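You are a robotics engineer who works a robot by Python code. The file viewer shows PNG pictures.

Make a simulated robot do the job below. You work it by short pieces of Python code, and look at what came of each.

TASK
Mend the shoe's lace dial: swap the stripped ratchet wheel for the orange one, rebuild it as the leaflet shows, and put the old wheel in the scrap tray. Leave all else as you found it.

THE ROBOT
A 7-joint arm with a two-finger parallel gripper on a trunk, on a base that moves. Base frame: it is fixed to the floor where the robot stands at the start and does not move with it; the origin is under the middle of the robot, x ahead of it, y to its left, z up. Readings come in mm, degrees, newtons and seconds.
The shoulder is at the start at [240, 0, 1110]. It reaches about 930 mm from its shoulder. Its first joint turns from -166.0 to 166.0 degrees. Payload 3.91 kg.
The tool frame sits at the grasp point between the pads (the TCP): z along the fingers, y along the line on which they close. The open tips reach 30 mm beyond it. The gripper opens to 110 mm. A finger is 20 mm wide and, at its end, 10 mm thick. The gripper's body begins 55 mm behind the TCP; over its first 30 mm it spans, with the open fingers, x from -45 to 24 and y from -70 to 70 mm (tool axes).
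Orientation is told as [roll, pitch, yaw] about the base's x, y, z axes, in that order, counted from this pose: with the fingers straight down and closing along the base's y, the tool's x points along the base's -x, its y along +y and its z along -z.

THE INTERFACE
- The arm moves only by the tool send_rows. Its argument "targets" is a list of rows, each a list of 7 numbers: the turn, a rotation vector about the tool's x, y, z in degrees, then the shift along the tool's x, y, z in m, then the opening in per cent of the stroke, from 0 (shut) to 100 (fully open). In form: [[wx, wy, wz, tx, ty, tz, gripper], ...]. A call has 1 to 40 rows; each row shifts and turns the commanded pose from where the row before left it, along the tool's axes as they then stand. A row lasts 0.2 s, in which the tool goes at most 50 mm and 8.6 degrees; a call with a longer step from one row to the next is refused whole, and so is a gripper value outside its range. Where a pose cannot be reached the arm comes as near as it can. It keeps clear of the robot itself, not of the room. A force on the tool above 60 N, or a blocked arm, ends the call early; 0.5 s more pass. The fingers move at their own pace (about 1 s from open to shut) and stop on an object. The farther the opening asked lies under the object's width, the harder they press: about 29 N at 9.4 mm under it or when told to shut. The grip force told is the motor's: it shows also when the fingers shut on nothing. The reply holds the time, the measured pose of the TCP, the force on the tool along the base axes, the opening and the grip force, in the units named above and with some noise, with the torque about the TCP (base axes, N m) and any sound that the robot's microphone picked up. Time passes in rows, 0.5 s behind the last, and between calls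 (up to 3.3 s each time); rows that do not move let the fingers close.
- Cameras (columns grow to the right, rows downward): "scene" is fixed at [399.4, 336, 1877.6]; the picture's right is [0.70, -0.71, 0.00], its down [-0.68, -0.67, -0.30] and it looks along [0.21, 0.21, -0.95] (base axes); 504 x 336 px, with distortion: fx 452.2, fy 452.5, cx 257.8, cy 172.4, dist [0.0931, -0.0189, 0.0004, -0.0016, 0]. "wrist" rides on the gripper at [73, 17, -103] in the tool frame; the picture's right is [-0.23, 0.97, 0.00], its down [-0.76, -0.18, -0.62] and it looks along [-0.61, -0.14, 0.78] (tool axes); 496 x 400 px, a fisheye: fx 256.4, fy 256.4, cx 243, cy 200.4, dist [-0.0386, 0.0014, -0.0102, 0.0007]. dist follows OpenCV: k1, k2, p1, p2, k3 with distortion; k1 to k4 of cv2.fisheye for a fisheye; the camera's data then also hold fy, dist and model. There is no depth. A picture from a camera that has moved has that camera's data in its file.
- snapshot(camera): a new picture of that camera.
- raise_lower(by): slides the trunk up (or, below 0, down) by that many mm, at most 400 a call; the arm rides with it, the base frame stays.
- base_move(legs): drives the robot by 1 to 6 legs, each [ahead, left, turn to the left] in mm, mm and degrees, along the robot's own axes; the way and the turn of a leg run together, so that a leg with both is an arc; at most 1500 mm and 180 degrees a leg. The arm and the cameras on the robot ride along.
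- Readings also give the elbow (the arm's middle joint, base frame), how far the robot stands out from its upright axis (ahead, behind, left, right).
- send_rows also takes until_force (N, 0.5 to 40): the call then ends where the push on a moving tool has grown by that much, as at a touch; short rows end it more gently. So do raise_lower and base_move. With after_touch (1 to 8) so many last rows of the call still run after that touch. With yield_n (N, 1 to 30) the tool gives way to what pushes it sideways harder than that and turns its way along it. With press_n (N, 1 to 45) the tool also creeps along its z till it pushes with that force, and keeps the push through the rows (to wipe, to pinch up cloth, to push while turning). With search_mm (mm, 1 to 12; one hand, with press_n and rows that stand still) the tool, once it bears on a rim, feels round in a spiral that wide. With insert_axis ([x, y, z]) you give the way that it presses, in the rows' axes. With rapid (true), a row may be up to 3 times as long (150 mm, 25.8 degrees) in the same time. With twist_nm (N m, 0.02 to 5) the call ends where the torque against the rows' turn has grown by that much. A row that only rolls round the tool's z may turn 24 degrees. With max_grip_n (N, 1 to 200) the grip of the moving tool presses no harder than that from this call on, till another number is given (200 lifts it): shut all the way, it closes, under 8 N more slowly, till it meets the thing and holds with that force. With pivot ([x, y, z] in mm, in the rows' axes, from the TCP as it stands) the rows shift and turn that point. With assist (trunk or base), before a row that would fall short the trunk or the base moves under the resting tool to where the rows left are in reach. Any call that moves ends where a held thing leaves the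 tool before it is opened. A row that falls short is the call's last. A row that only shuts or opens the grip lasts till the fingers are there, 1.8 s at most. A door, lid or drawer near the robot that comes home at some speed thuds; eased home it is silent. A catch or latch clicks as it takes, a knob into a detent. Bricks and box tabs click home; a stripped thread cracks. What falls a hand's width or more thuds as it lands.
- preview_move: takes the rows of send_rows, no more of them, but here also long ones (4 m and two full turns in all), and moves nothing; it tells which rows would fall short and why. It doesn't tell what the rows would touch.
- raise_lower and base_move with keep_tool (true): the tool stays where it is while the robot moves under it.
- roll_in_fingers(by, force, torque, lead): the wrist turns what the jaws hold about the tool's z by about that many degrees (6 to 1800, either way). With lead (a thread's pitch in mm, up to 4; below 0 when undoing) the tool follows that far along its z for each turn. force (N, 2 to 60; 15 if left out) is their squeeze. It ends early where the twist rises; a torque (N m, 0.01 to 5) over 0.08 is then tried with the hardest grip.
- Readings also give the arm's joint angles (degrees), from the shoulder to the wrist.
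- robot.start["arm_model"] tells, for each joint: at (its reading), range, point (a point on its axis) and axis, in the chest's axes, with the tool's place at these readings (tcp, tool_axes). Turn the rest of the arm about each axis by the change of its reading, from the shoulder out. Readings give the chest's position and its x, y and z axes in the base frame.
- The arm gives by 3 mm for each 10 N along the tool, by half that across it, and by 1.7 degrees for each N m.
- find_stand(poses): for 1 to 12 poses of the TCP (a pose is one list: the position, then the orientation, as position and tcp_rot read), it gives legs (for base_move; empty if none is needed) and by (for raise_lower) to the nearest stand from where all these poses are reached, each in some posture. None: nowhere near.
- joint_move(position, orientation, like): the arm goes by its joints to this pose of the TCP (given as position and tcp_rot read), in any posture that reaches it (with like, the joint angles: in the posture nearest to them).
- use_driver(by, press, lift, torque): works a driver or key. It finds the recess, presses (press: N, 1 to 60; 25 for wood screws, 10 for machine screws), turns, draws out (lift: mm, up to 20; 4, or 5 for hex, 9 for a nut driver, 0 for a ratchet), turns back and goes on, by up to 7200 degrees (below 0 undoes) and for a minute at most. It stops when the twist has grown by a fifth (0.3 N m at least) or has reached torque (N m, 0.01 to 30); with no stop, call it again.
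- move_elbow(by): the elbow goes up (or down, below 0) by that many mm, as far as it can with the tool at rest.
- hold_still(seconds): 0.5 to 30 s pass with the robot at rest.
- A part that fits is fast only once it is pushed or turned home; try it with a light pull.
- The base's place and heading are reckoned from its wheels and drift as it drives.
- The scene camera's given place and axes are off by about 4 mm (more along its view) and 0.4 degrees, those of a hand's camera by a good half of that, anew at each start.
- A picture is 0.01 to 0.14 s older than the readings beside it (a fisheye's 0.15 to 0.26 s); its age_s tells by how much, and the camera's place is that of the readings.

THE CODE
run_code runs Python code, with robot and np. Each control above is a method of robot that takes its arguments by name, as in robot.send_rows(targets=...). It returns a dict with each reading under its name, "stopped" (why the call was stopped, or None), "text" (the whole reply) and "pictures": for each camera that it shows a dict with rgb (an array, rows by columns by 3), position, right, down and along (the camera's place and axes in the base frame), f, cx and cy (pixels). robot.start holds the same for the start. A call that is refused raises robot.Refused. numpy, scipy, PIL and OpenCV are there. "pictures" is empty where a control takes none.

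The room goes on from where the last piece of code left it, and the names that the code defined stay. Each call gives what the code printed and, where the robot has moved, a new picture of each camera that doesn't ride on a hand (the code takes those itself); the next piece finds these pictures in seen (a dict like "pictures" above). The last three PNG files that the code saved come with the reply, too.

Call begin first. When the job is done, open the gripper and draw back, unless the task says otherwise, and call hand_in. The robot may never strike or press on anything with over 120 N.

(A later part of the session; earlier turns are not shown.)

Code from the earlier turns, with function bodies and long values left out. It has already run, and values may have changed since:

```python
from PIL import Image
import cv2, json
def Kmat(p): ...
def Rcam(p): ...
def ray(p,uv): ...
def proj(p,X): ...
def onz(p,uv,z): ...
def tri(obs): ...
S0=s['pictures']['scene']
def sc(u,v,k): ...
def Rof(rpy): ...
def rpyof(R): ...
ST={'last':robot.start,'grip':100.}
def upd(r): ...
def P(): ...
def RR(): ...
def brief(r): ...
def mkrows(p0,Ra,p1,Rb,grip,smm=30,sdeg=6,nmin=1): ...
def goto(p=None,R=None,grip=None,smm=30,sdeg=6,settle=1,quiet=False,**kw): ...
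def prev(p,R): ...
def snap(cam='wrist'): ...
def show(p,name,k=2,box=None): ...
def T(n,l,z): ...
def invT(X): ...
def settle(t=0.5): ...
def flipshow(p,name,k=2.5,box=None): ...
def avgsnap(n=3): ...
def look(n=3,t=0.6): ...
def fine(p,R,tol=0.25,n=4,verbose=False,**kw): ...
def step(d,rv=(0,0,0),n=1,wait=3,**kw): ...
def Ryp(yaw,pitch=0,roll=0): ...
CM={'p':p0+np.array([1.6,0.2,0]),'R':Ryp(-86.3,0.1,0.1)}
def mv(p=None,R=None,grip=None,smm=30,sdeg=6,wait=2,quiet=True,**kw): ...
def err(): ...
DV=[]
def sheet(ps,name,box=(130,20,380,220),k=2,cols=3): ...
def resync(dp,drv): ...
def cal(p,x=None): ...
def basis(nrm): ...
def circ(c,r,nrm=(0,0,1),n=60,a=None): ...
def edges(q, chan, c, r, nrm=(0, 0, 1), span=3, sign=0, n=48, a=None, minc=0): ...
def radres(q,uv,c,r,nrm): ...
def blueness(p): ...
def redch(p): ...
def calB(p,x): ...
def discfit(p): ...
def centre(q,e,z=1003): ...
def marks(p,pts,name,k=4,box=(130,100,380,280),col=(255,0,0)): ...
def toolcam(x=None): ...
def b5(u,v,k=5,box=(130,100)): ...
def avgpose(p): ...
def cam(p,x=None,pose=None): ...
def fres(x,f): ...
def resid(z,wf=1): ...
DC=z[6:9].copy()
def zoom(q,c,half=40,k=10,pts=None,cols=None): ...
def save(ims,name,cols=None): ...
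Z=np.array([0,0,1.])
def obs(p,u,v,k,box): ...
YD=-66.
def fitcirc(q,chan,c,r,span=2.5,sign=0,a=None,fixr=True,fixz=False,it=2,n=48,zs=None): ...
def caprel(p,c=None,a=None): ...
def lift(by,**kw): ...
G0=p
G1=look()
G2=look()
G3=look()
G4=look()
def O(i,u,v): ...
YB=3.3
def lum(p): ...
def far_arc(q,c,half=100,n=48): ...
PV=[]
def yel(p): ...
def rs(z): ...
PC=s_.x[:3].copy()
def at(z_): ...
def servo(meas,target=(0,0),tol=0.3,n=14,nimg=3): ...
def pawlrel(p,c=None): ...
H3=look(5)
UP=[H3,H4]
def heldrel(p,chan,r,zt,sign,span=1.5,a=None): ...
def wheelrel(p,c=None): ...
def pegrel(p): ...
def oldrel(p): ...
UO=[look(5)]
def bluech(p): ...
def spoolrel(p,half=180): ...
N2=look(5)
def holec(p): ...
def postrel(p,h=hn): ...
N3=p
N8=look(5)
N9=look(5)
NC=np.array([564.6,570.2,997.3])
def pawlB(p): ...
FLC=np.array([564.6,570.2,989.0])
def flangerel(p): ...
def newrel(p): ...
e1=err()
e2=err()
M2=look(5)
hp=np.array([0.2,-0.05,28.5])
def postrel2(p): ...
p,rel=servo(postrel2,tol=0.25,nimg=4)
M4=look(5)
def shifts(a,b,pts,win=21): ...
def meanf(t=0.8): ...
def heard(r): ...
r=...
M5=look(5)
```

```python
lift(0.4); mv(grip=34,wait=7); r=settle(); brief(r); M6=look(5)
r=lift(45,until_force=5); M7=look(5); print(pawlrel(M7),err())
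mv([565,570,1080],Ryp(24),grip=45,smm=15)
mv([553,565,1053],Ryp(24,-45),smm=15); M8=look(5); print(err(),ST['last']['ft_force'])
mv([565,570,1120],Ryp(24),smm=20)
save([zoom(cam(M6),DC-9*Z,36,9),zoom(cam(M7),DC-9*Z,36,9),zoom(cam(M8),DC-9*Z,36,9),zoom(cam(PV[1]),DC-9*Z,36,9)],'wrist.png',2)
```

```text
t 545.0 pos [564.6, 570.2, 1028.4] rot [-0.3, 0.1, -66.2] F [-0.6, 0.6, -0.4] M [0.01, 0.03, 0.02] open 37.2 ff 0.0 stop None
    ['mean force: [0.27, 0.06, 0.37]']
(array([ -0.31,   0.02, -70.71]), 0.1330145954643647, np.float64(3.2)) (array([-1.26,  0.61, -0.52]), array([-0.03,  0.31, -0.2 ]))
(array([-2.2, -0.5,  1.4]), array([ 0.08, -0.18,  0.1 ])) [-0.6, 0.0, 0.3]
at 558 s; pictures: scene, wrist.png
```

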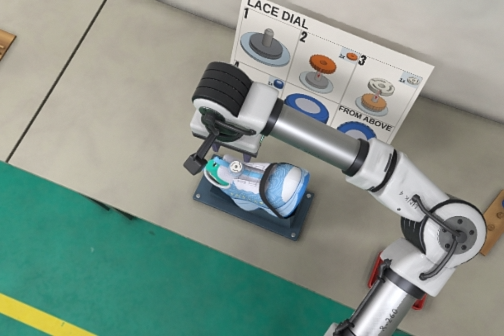

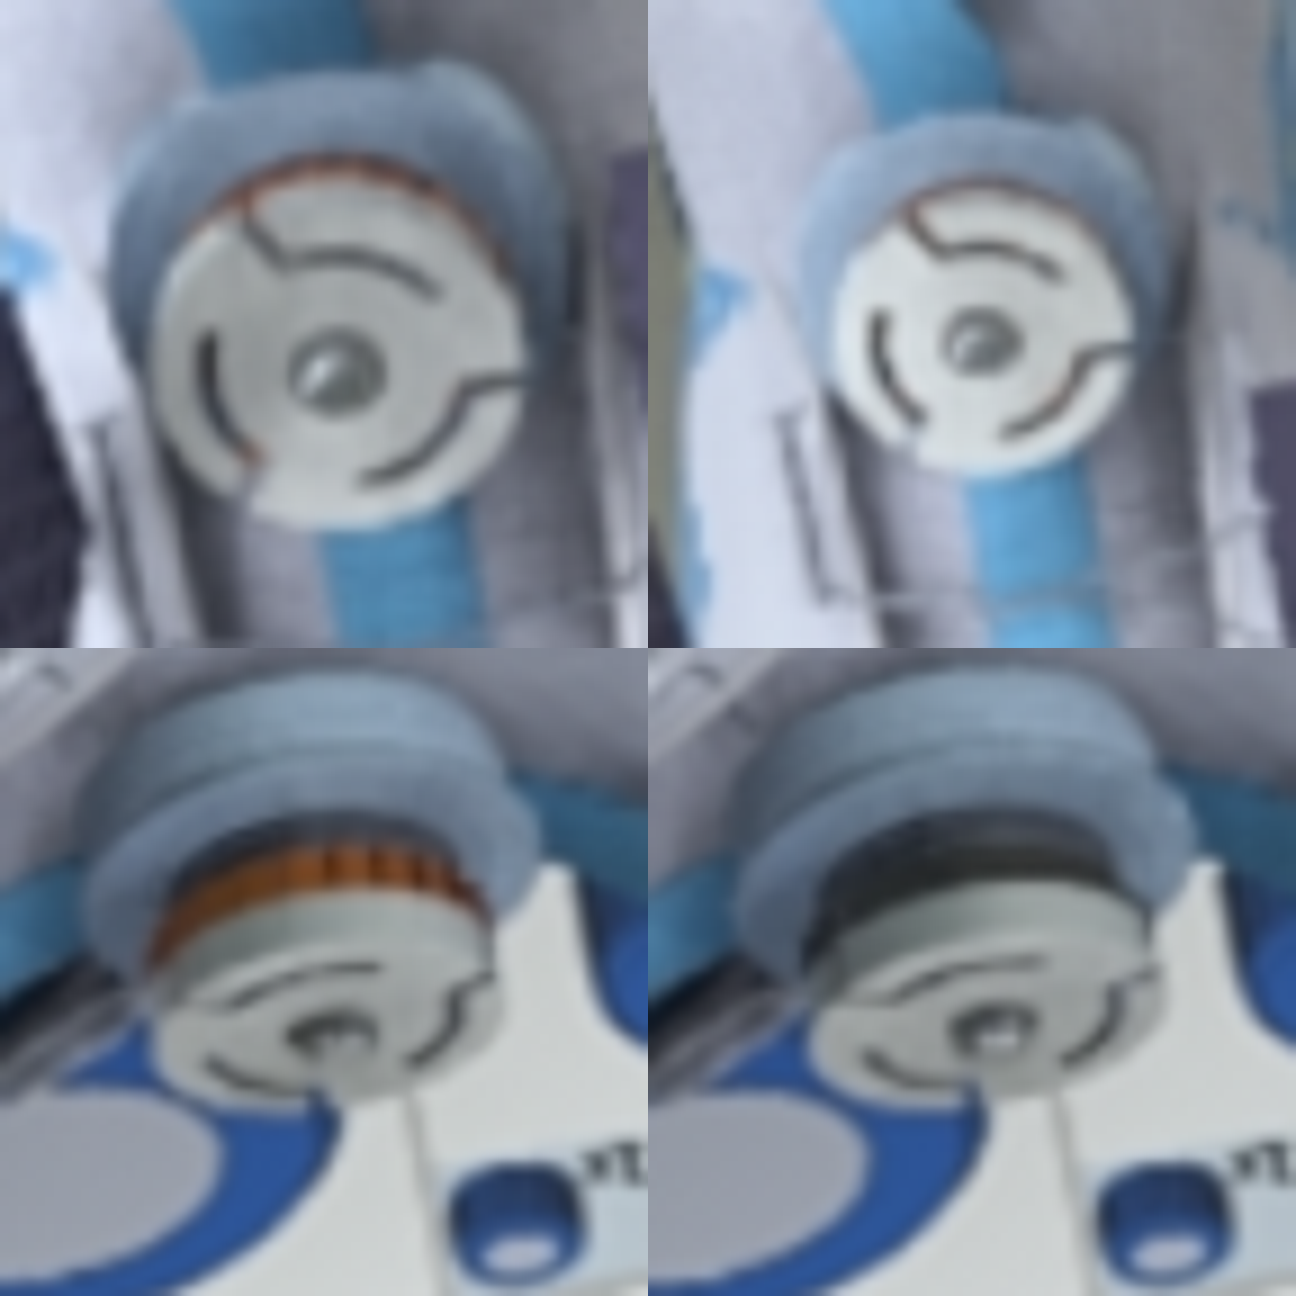

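```python
resync([-1.2,0,0.3],[0,0.1,0])
mv([760,200,1120],Ryp(0),smm=30)
mv([984.2,96.7,920],Ryp(YB),smm=25,grip=42); settle(); e1=err(); print(e1)
mv([984.2,96.7,890],Ryp(YB),smm=20); settle(); e2=err(); print(e2,ST['last']['trunk travel left (down, up)'])
resync((e1[0]+e2[0])/2,(e1[1]+e2[1])/2*0.7)
lift(-20)
mv([984.2,96.7,868],Ryp(YB))
CB=np.array([984.2,96.7,823.5])
p,rel=servo(lambda p: caprel(p,CB),tol=0.35)
r=lift(rel[2]+15.6,until_force=4); brief(r)
p=look(); print(caprel(p,CB))
r=mv(grip=15,wait=8,quiet=False,max_grip_n=200); r=settle(1); brief(r)
C0=look(5); print(caprel(C0,CB))
r=lift(40,until_force=5); brief(r)
C1=look(5); rel=caprel(C1,C1['tcp']-[0,0,15.5]); print(rel, C1['ap'][1].T@rel[0])
print('at removal',[t['ap'][1].T@caprel(t,t['tcp']-[0,0,15.5])[0] for t in (G1,G2,G3,G4)])
save([zoom(cam(t),t['ap'][0]-[0,0,20],50,7) for t in (C0,C1)],'wrist.png')
```

```text
(array([ 1.1, -0.4,  0.9]), array([-0.29, -0.22,  0.2 ]))
(array([0.5, 0.3, 1.1]), array([-0.29, -0.22,  0.2 ])) [-629.0, 54.0]
  rel [  0.13  -0.   -44.56] res 0.07 48
t 570.9 pos [984.0, 95.3, 839.6] rot [0.1, 0.2, 3.5] F [0.2, 0.4, 0.5] M [0.0, -0.02, 0.01] open 46.4 ff 0.0 stop None
(array([ -0.54,   0.33, -15.03]), 0.0739740609909958, 48)
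t 574.1 pos [983.4, 95.0, 839.5] rot [0.1, 0.3, 3.0] F [-0.2, -0.6, -0.1] M [0.01, 0.01, 0.04] open 30.0 ff 29.6 stop None
    ['mean force: [0.13, 0.01, -0.14]', "joints allow a turn about the tool's z of: [340.0, 0.0]"]
t 575.1 pos [983.4, 95.0, 839.5] rot [0.1, 0.3, 3.0] F [-0.6, -0.3, 1.3] M [0.01, 0.04, 0.02] open 30.0 ff 28.8 stop None
    ['mean force: [0.32, -0.07, 0.15]']
(array([ -0.69,  -0.21, -14.59]), 0.08187218929804056, 48)
t 578.8 pos [984.3, 95.5, 880.0] rot [0.1, 0.3, 3.0] F [-0.1, -0.2, 1.0] M [0.0, 0.01, -0.02] open 30.0 ff 29.3 stop None
(array([ -0.63,  -0.22, -14.67]), 0.0808409394366224, 48) [ 0.58 -0.21 14.68]
Traceback (most recent call last):
  File "code64", line 17, in <module>
    print('at removal',[t['ap'][1].T@caprel(t,t['tcp']-[0,0,15.5])[0] for t in (G1,G2,G3,G4)])
                        ~^^^^^^
KeyError: 'ap'
at 579 s; pictures: scene
```

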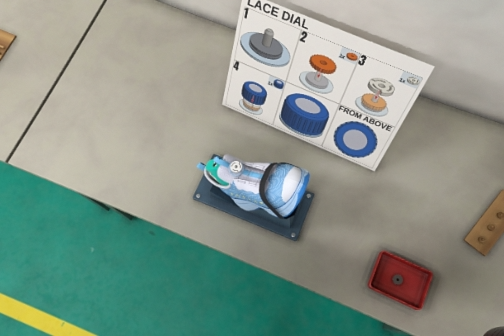

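```python
def capheld(t):
    rel=caprel(t,t['tcp']-[0,0,15.2])[0]; return t['ap'][1].T@rel
print('at removal',[capheld(t) for t in (G1,G2,G3,G4)])
print('ref G4 pawl',pawlrel(G4), G4['ap'][1]@capheld(G4))
mv([960,100,950],Ryp(YB),smm=20)
mv([760,200,1120],Ryp(-30),smm=25)
mv([564.6,570.2,1125],Ryp(YD),smm=25); settle(); e1=err(); print(e1)
mv([564.6,570.2,1105],Ryp(YD),smm=20); settle(); e2=err(); print(e2,ST['last']['trunk travel left (down, up)'])
resync((e1[0]+e2[0])/2,(e1[1]+e2[1])/2*0.7)
lift(-15); C2=look(5); hc=capheld(C2); print(hc)
def postrel3(p):
    rel,res,r=pawlrel(p); return rel-np.r_[(p['ap'][1]@np.array([hc[0],hc[1],28]))[:2],0],res,r
mv([564.6,570.2,1080],Ryp(YD))
p,rel=servo(postrel3,tol=0.3,nimg=4); C3=p
print(capheld(C3))
save([zoom(cam(t),PC,50,7,[circ(t['ap'][0]+pawlrel(t)[0],3.1,n=12)]) for t in (C3,G4)],'wrist.png')
```

```text
at removal [array([-0.41, -0.27, 15.56]), array([-0.38, -0.26, 15.48]), array([-0.32, -0.27, 15.43]), array([-0.48, -0.29, 15.69])]
ref G4 pawl (array([ -0.16,   0.11, -76.26]), 0.20591913865136321, np.float64(3.02)) [ -0.08  -0.54 -15.69]
(array([1.5, 0.3, 1. ]), array([ 0.12, -0.27, -0.  ]))
(array([ 1.5,  1. , -0.9]), array([ 0.12, -0.27,  0.1 ])) [-620.0, 63.0]
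[ 0.4  -0.24 14.87]
  rel [ -0.06  -0.09 -78.03] res 0.09 3.1
[ 0.5  -0.21 14.7 ]
at 592 s; pictures: scene, wrist.png
```

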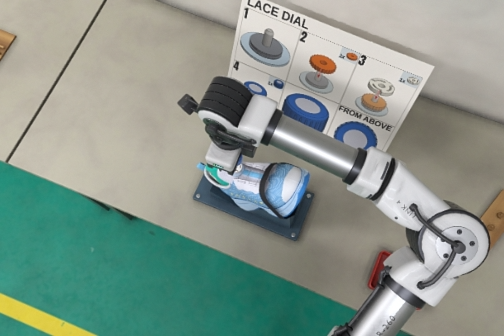

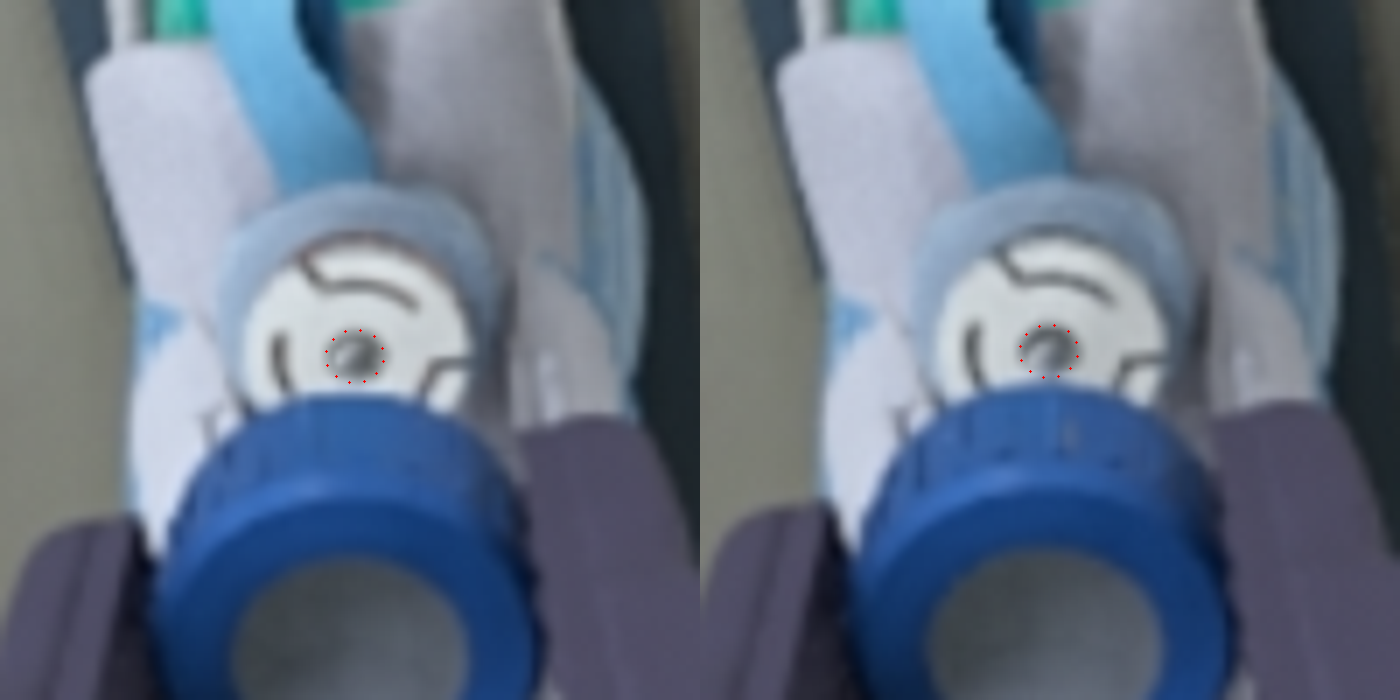

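```python
r=lift(-43,until_force=4); brief(r)
if not r['stopped']:
    for by in (-2,-2,-2,-2,-2,-1.5,-1,-1,-1,-1):
        r=lift(by,until_force=6); mf=meanf(); print(by,r['position'],r['stopped'],mf,heard(r),heard(ST['last']))
        if r['stopped'] or mf[2]>2.5 or heard(r): break
C4=look(5); print(avgpose(C4)[0],capheld(C4))
print(shifts(G1,C4,[(228,115),(200,140),(196,105),(262,98)],15))
save([np.array(Image.fromarray(p['rgb']).crop((180,90,310,220)).resize((715,715),Image.BICUBIC)) for p in (C4,G1)],'wrist.png',2)
```

```text
t 595.4 pos [564.9, 568.5, 1037.6] rot [-0.3, -0.1, -65.9] F [-0.8, 0.1, -0.5] M [0.01, 0.01, 0.0] open 30.0 ff 29.3 stop None
-2 [563.9, 569.4, 1034.1] None [ 0.01  0.22 -0.22] [] []
-2 [564.9, 570.5, 1032.0] None [-0.33  0.03 -0.19] [] []
-2 [564.2, 570.1, 1029.9] None [ 0.22  0.03 -0.04] [] []
-2 [564.5, 569.6, 1029.2] None [-0.07 -0.22 -0.22] [] []
-2 [565.3, 569.6, 1026.6] None [ 0.13 -0.06 -0.04] [] []
-1.5 [565.8, 570.2, 1025.6] None [-0.36 -0.04 -0.15] [] []
-1 [564.4, 570.1, 1023.3] None [-0.38 -0.18  0.15] [] []
-1 [565.1, 569.6, 1023.2] None [-0.12  0.12 -0.33] [] []
-1 [565.5, 569.6, 1022.6] None [ 0.16 -0.15  0.07] [] []
-1 [563.3, 569.7, 1021.6] None [ 0.17  0.08 -0.02] [] []
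[ 563.01  569.01 1021.66] [ 0.6  -0.17 14.55]
[[228.   115.     0.42  -0.53   1.  ]
 [200.   140.     0.47  -0.33   1.01]
 [196.   105.     0.47  -0.53   1.  ]
 [262.    98.     0.42  -0.67   1.  ]]
at 610 s; pictures: scene, wrist.png
```

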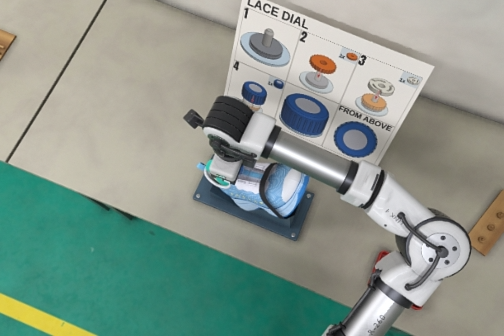

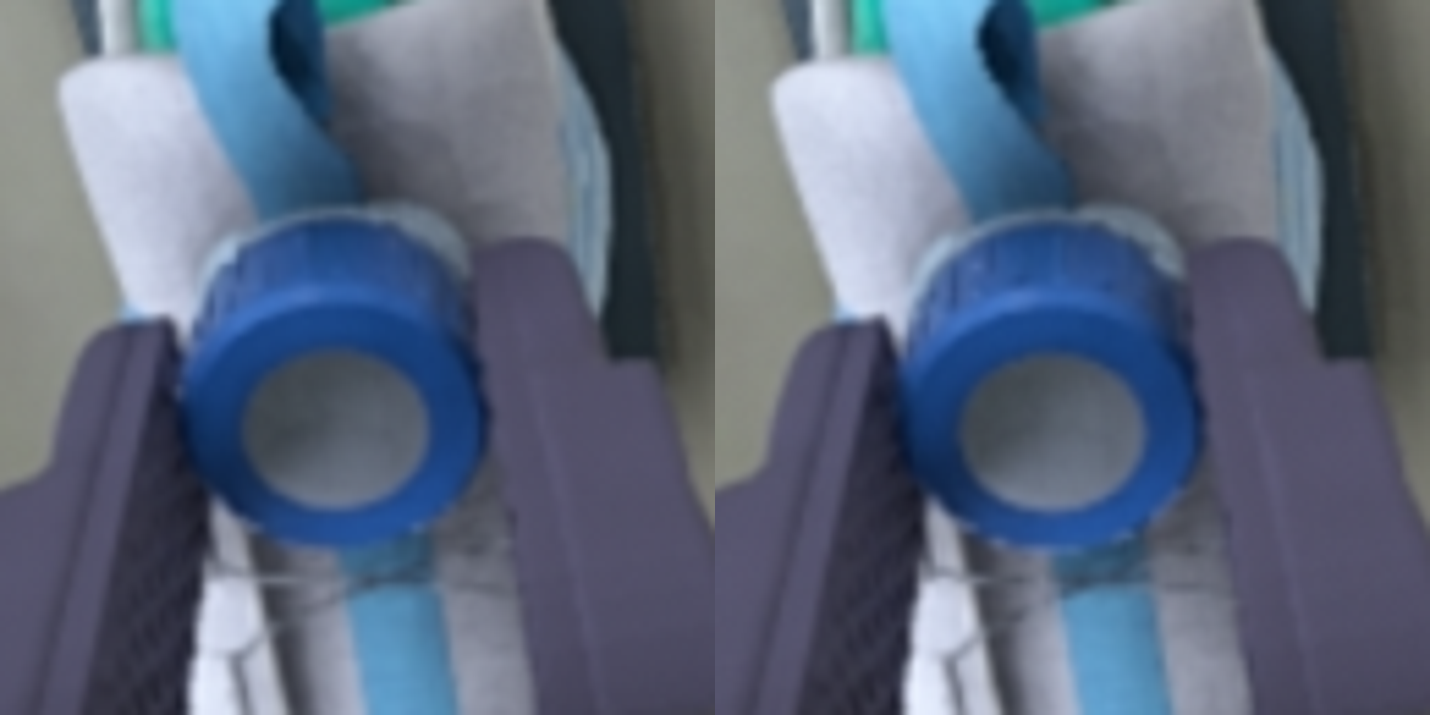

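```python
for i in range(9):
    r=lift(-1,until_force=20); mf=meanf(); print(r['position'],r['stopped'],mf,heard(r),heard(ST['last']))
    if r['stopped'] or mf[2]>18 or heard(r) or heard(ST['last']): break
C5=look(5); print(avgpose(C5)[0],capheld(C5))
save([np.array(Image.fromarray(p['rgb']).crop((180,90,310,220)).resize((715,715),Image.BICUBIC)) for p in (C5,G1)],'wrist.png',2)
```

```text
[563.5, 569.6, 1021.5] None [ 0.57 -0.05  2.44] [] []
[563.3, 569.5, 1021.4] None [0.27 0.2  4.9 ] [] []
[563.2, 569.5, 1021.4] None [0.77 0.09 6.85] [] []
[563.2, 569.5, 1021.4] None [ 1.06 -0.29  9.24] [] []
[563.4, 569.5, 1021.5] None [ 1.31  0.11 11.49] ['heard: snap'] []
[ 564.4   569.46 1021.09] [ 0.29 -0.25 15.01]
at 618 s; pictures: scene, wrist.png
```

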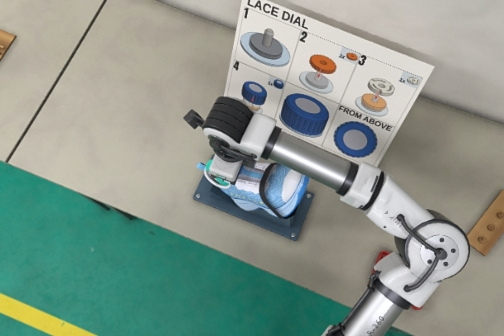

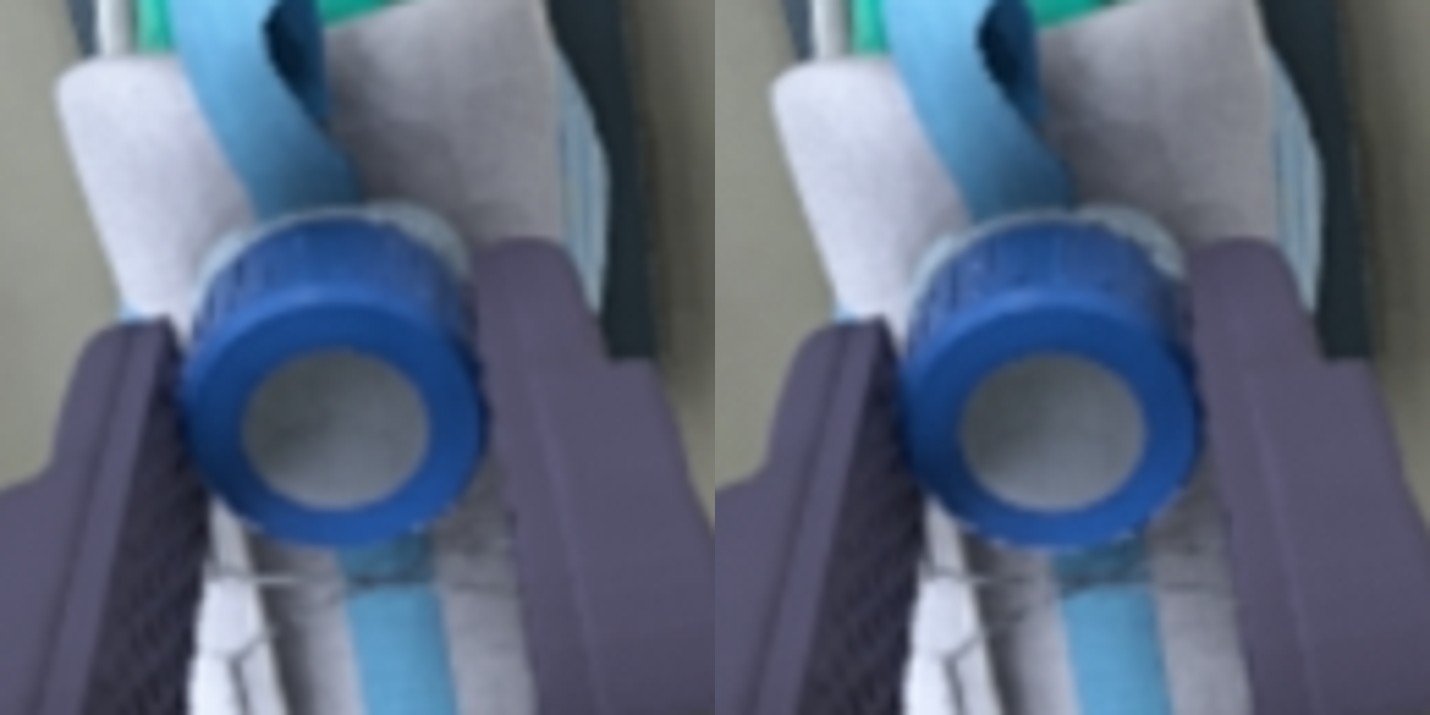

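```python
for by in (2,2,1,0.6,0.6,0.6):
    r=lift(by); mf=meanf(); print(by,r['position'],mf,heard(r),heard(ST['last']))
    if mf[2]<-2.2 or heard(r): break
r=lift(mf[2]*0.42-0.3); mf=meanf(); print(r['position'],mf,heard(r))
r=mv(grip=44,wait=7); print(heard(r)); r=settle(); brief(r)
C6=look(5); print(caprel(C6),C6['ap'][0]+caprel(C6)[0])
r=lift(45,until_force=5); brief(r); C7=look(5); print(C7['tcp'],caprel(C7),C7['ap'][0]+caprel(C7)[0])
save([np.array(Image.fromarray(p['rgb']).crop((180,90,310,220)).resize((715,715),Image.BICUBIC)) for p in (C6,G0)],'wrist.png',2)
```

```text
2 [563.7, 569.4, 1021.6] [0.94 0.04 6.81] [] []
2 [563.7, 569.4, 1021.6] [ 2.5  -1.94  3.11] [] []
1 [563.7, 569.5, 1021.6] [ 2.19 -2.31  0.67] [] []
0.6 [563.7, 569.5, 1021.6] [ 1.91 -2.18  0.62] [] []
0.6 [563.7, 569.5, 1021.6] [ 1.74 -2.14 -1.49] [] []
0.6 [563.7, 569.5, 1021.6] [ 1.57 -2.48 -3.53] [] []
[563.7, 569.5, 1021.6] [ 1.95 -2.07  1.02] []
[]
t 629.5 pos [563.2, 570.0, 1021.6] rot [-0.2, 0.4, -66.0] F [0.0, -0.2, 0.3] M [-0.02, 0.02, -0.01] open 48.1 ff 0.1 stop None
    ['mean force: [-0.13, 0.15, -0.23]']
(array([  0.22,  -0.44, -14.98]), 0.13516442029026282, 48) [ 564.03  569.33 1006.09]
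t 633.6 pos [563.8, 570.4, 1065.4] rot [-0.2, 0.4, -66.0] F [-0.2, 0.4, 0.5] M [-0.01, 0.0, 0.02] open 48.1 ff 0.1 stop None
[ 563.9  570.4 1065.8] (array([ -0.2 ,  -0.3 , -60.36]), 0.09195036030806737, 48) [ 564.29  569.8  1005.23]
at 634 s; pictures: scene, wrist.png
```

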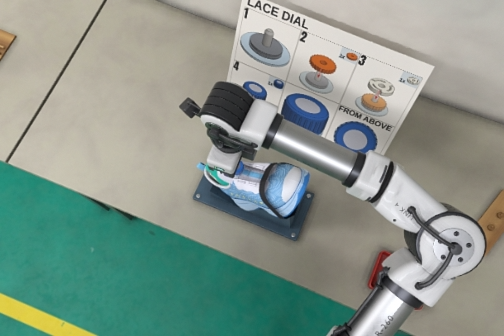

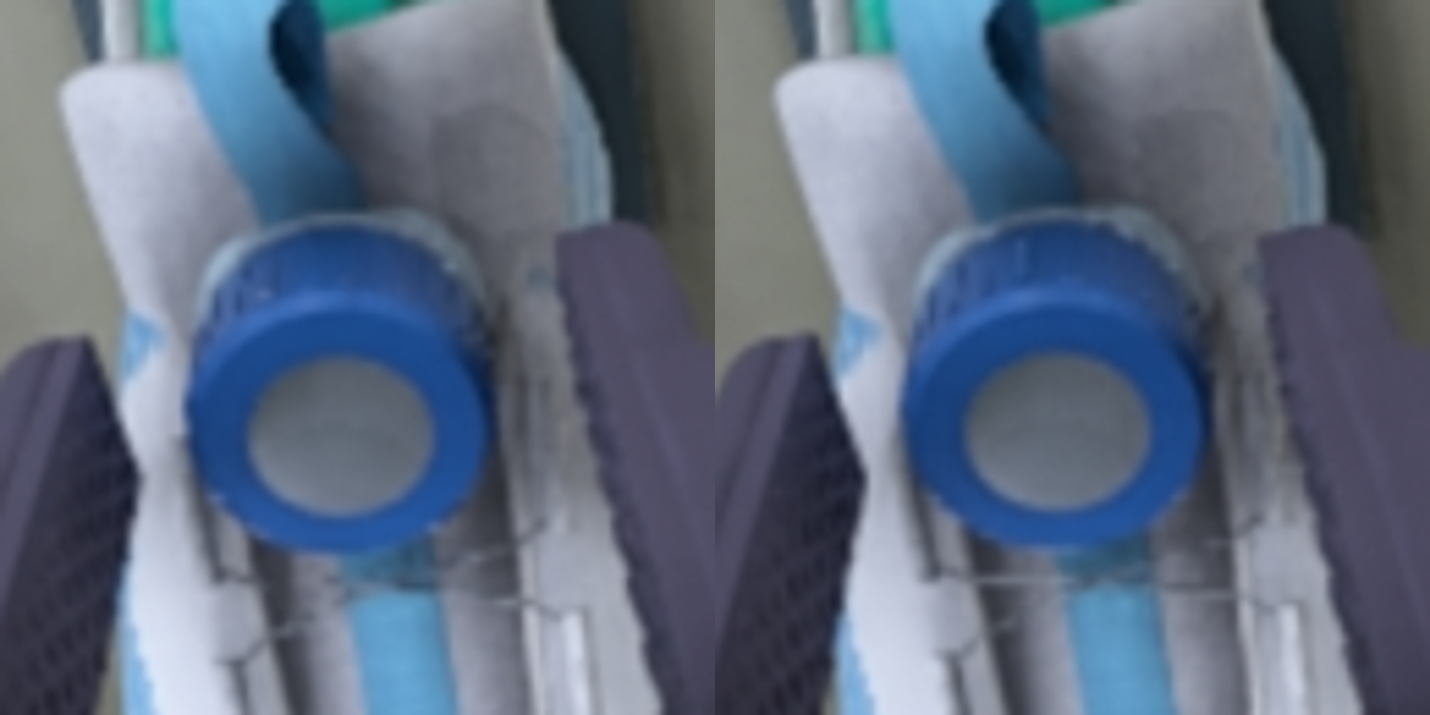

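```python
CM['p']=avgpose(C7)[0].copy(); CM['R']=Ryp(-66,0.3,-0.2)
mv([565,570,1095],Ryp(30),smm=15)
mv([565,568,1068],Ryp(30,-40),smm=15); F1=look(5)
mv([560,566,1140],Ryp(30,-20),smm=20)
mv([560,400,1200],Ryp(10),smm=30,grip=100)
mv([600,100,1200],Ryp(0),smm=30); F2=look(); brief(ST['last'])
mv([560,-40,1200],Ryp(0),smm=30); r=settle(1); brief(r)
S1=snap('scene')
save([zoom(cam(F1),DC-9*Z,40,8),zoom(cam(DV[12]),DC-9*Z,40,8)],'wrist.png')
save([np.array(Image.fromarray(p['rgb']).crop((150,0,504,336)).resize((796,756),Image.LANCZOS)) for p in (S1,S0)],'scene.png')
show(F2,'wrist2.png',2)
```

```text
t 646.3 pos [594.5, 135.2, 1201.5] rot [0.1, 0.1, 1.1] F [0.5, 0.5, 0.1] M [-0.01, -0.02, 0.0] open 110.2 ff 0.1 stop None
    ["out of reach, approached as far as the arm can: row 10 (row 10: the arm would meet the robot's body; short by 8.0 mm and 0.0 degrees)", "joints allow a turn about the tool's z of: [0.0, -40.0]"]
t 646.9 pos [594.2, 135.4, 1201.5] rot [0.0, 0.0, 1.1] F [0.3, -1.3, 0.8] M [0.05, -0.04, 0.0] open 110.2 ff 0.0 stop None
    ['mean force: [-0.1, -0.03, -0.17]']
t 647.1 pos [594.2, 135.4, 1201.5] rot [0.0, 0.0, 1.1] F [-0.3, 0.2, -0.5] M [0.02, 0.02, 0.0] open 110.2 ff 0.1 stop None
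    ["out of reach, approached as far as the arm can: row 1 (row 1: the arm would meet the robot's body; short by 29.0 mm and 0.0 degrees)", "joints allow a turn about the tool's z of: [0.0, -40.0]"]
t 648.1 pos [594.2, 135.4, 1201.5] rot [0.0, 0.0, 1.1] F [0.4, -0.3, 0.3] M [0.02, -0.01, 0.02] open 110.2 ff 0.0 stop None
    ['mean force: [0.12, 0.19, 0.04]']
at 648 s; pictures: scene, wrist.png, scene.png, wrist2.png
```

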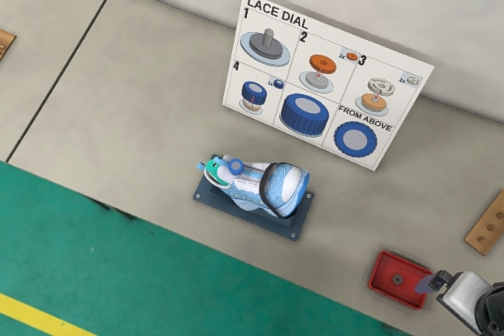

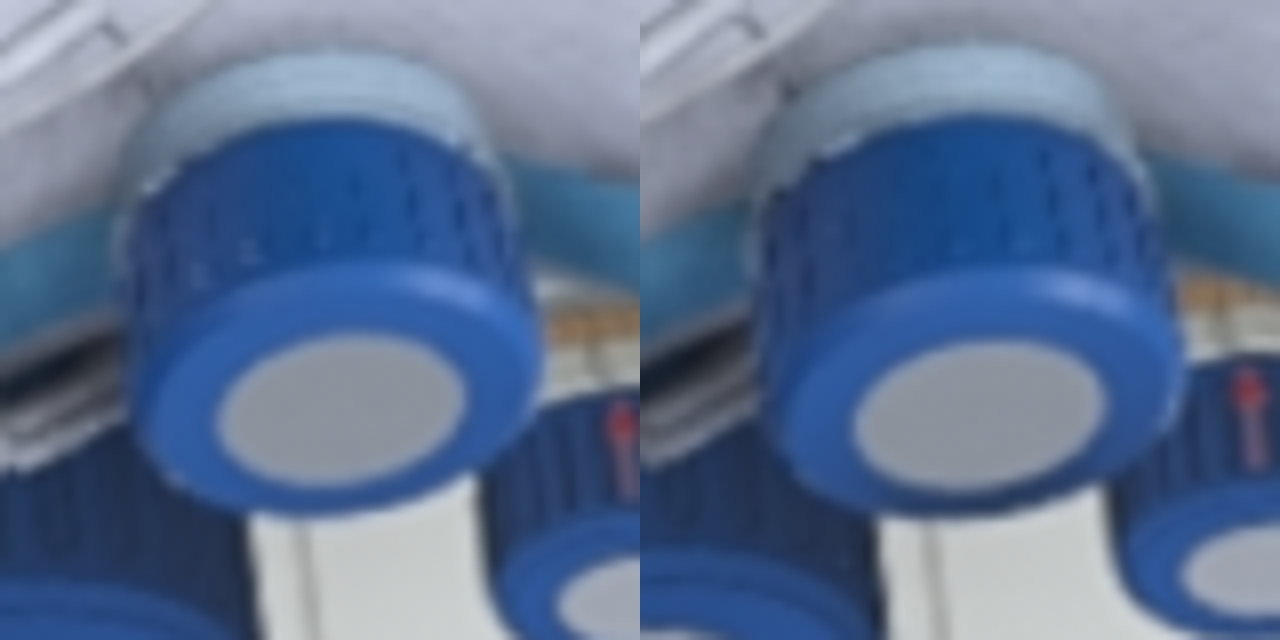

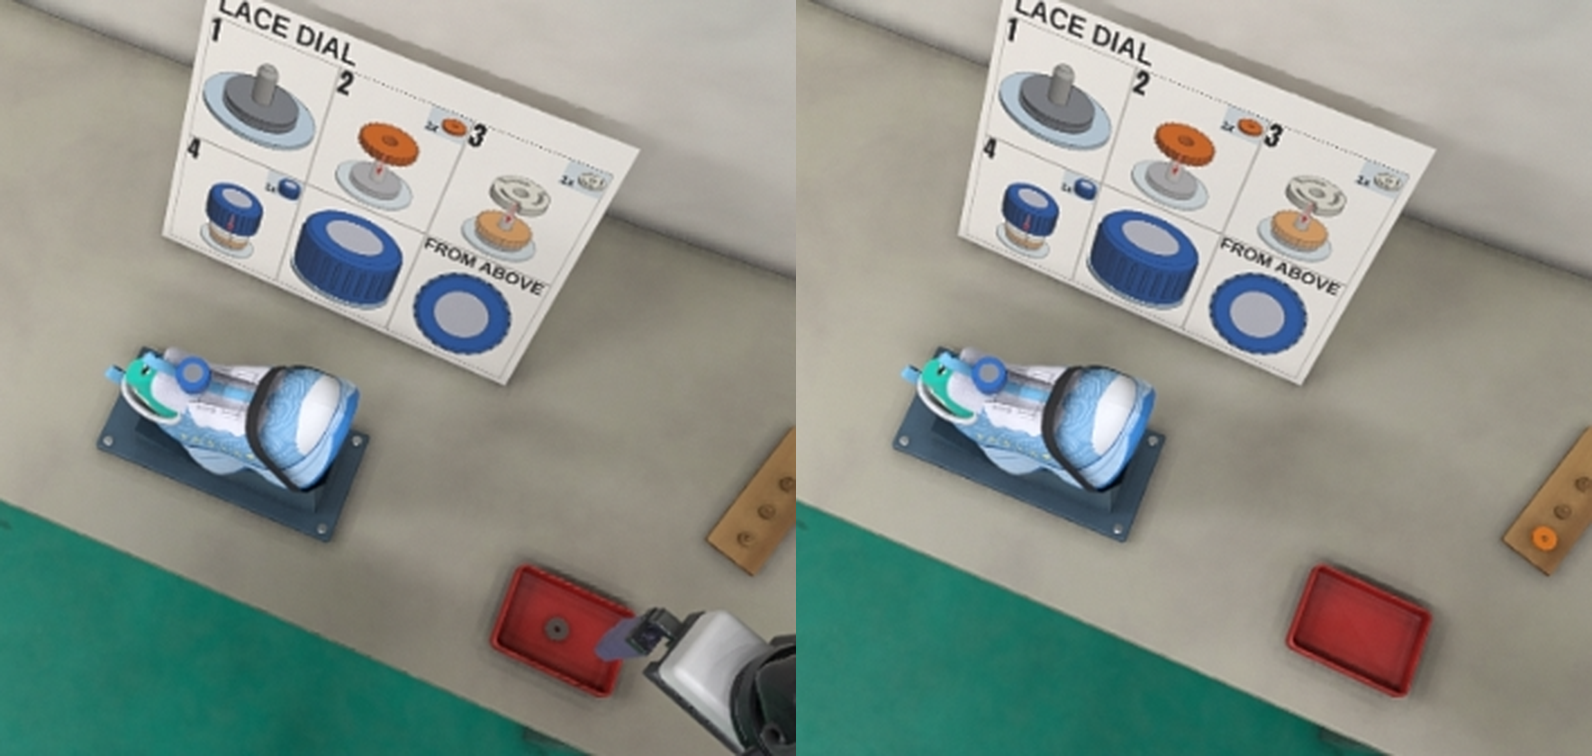

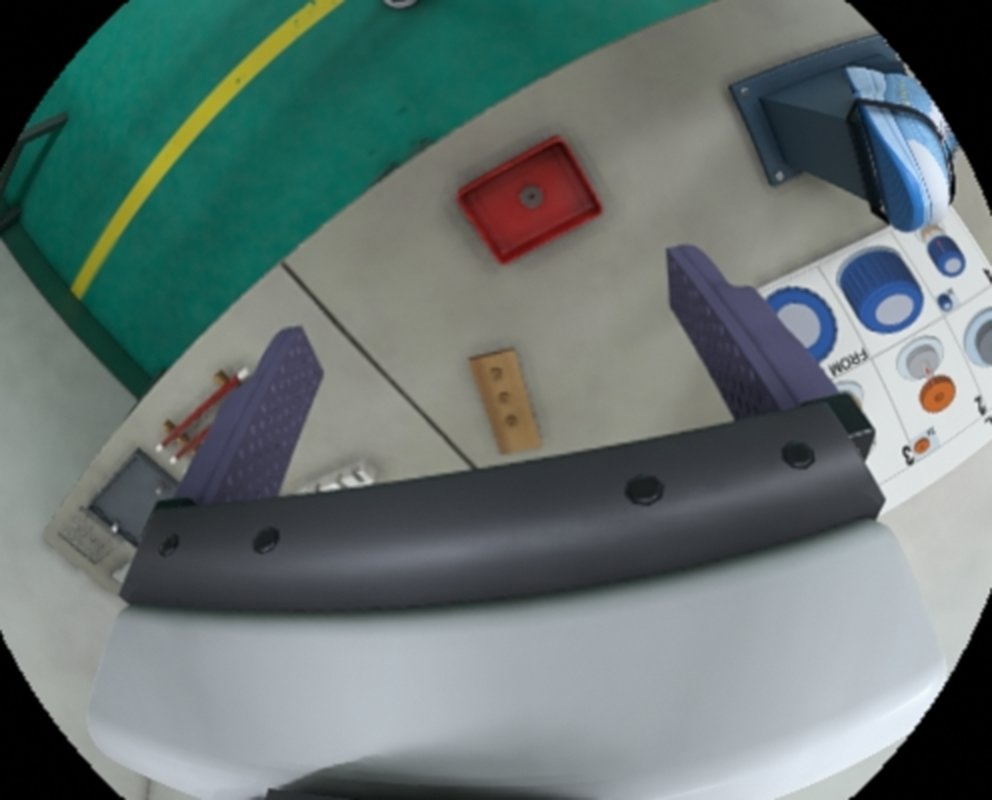

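Request:
hand_in()

```text
Handed in.
```

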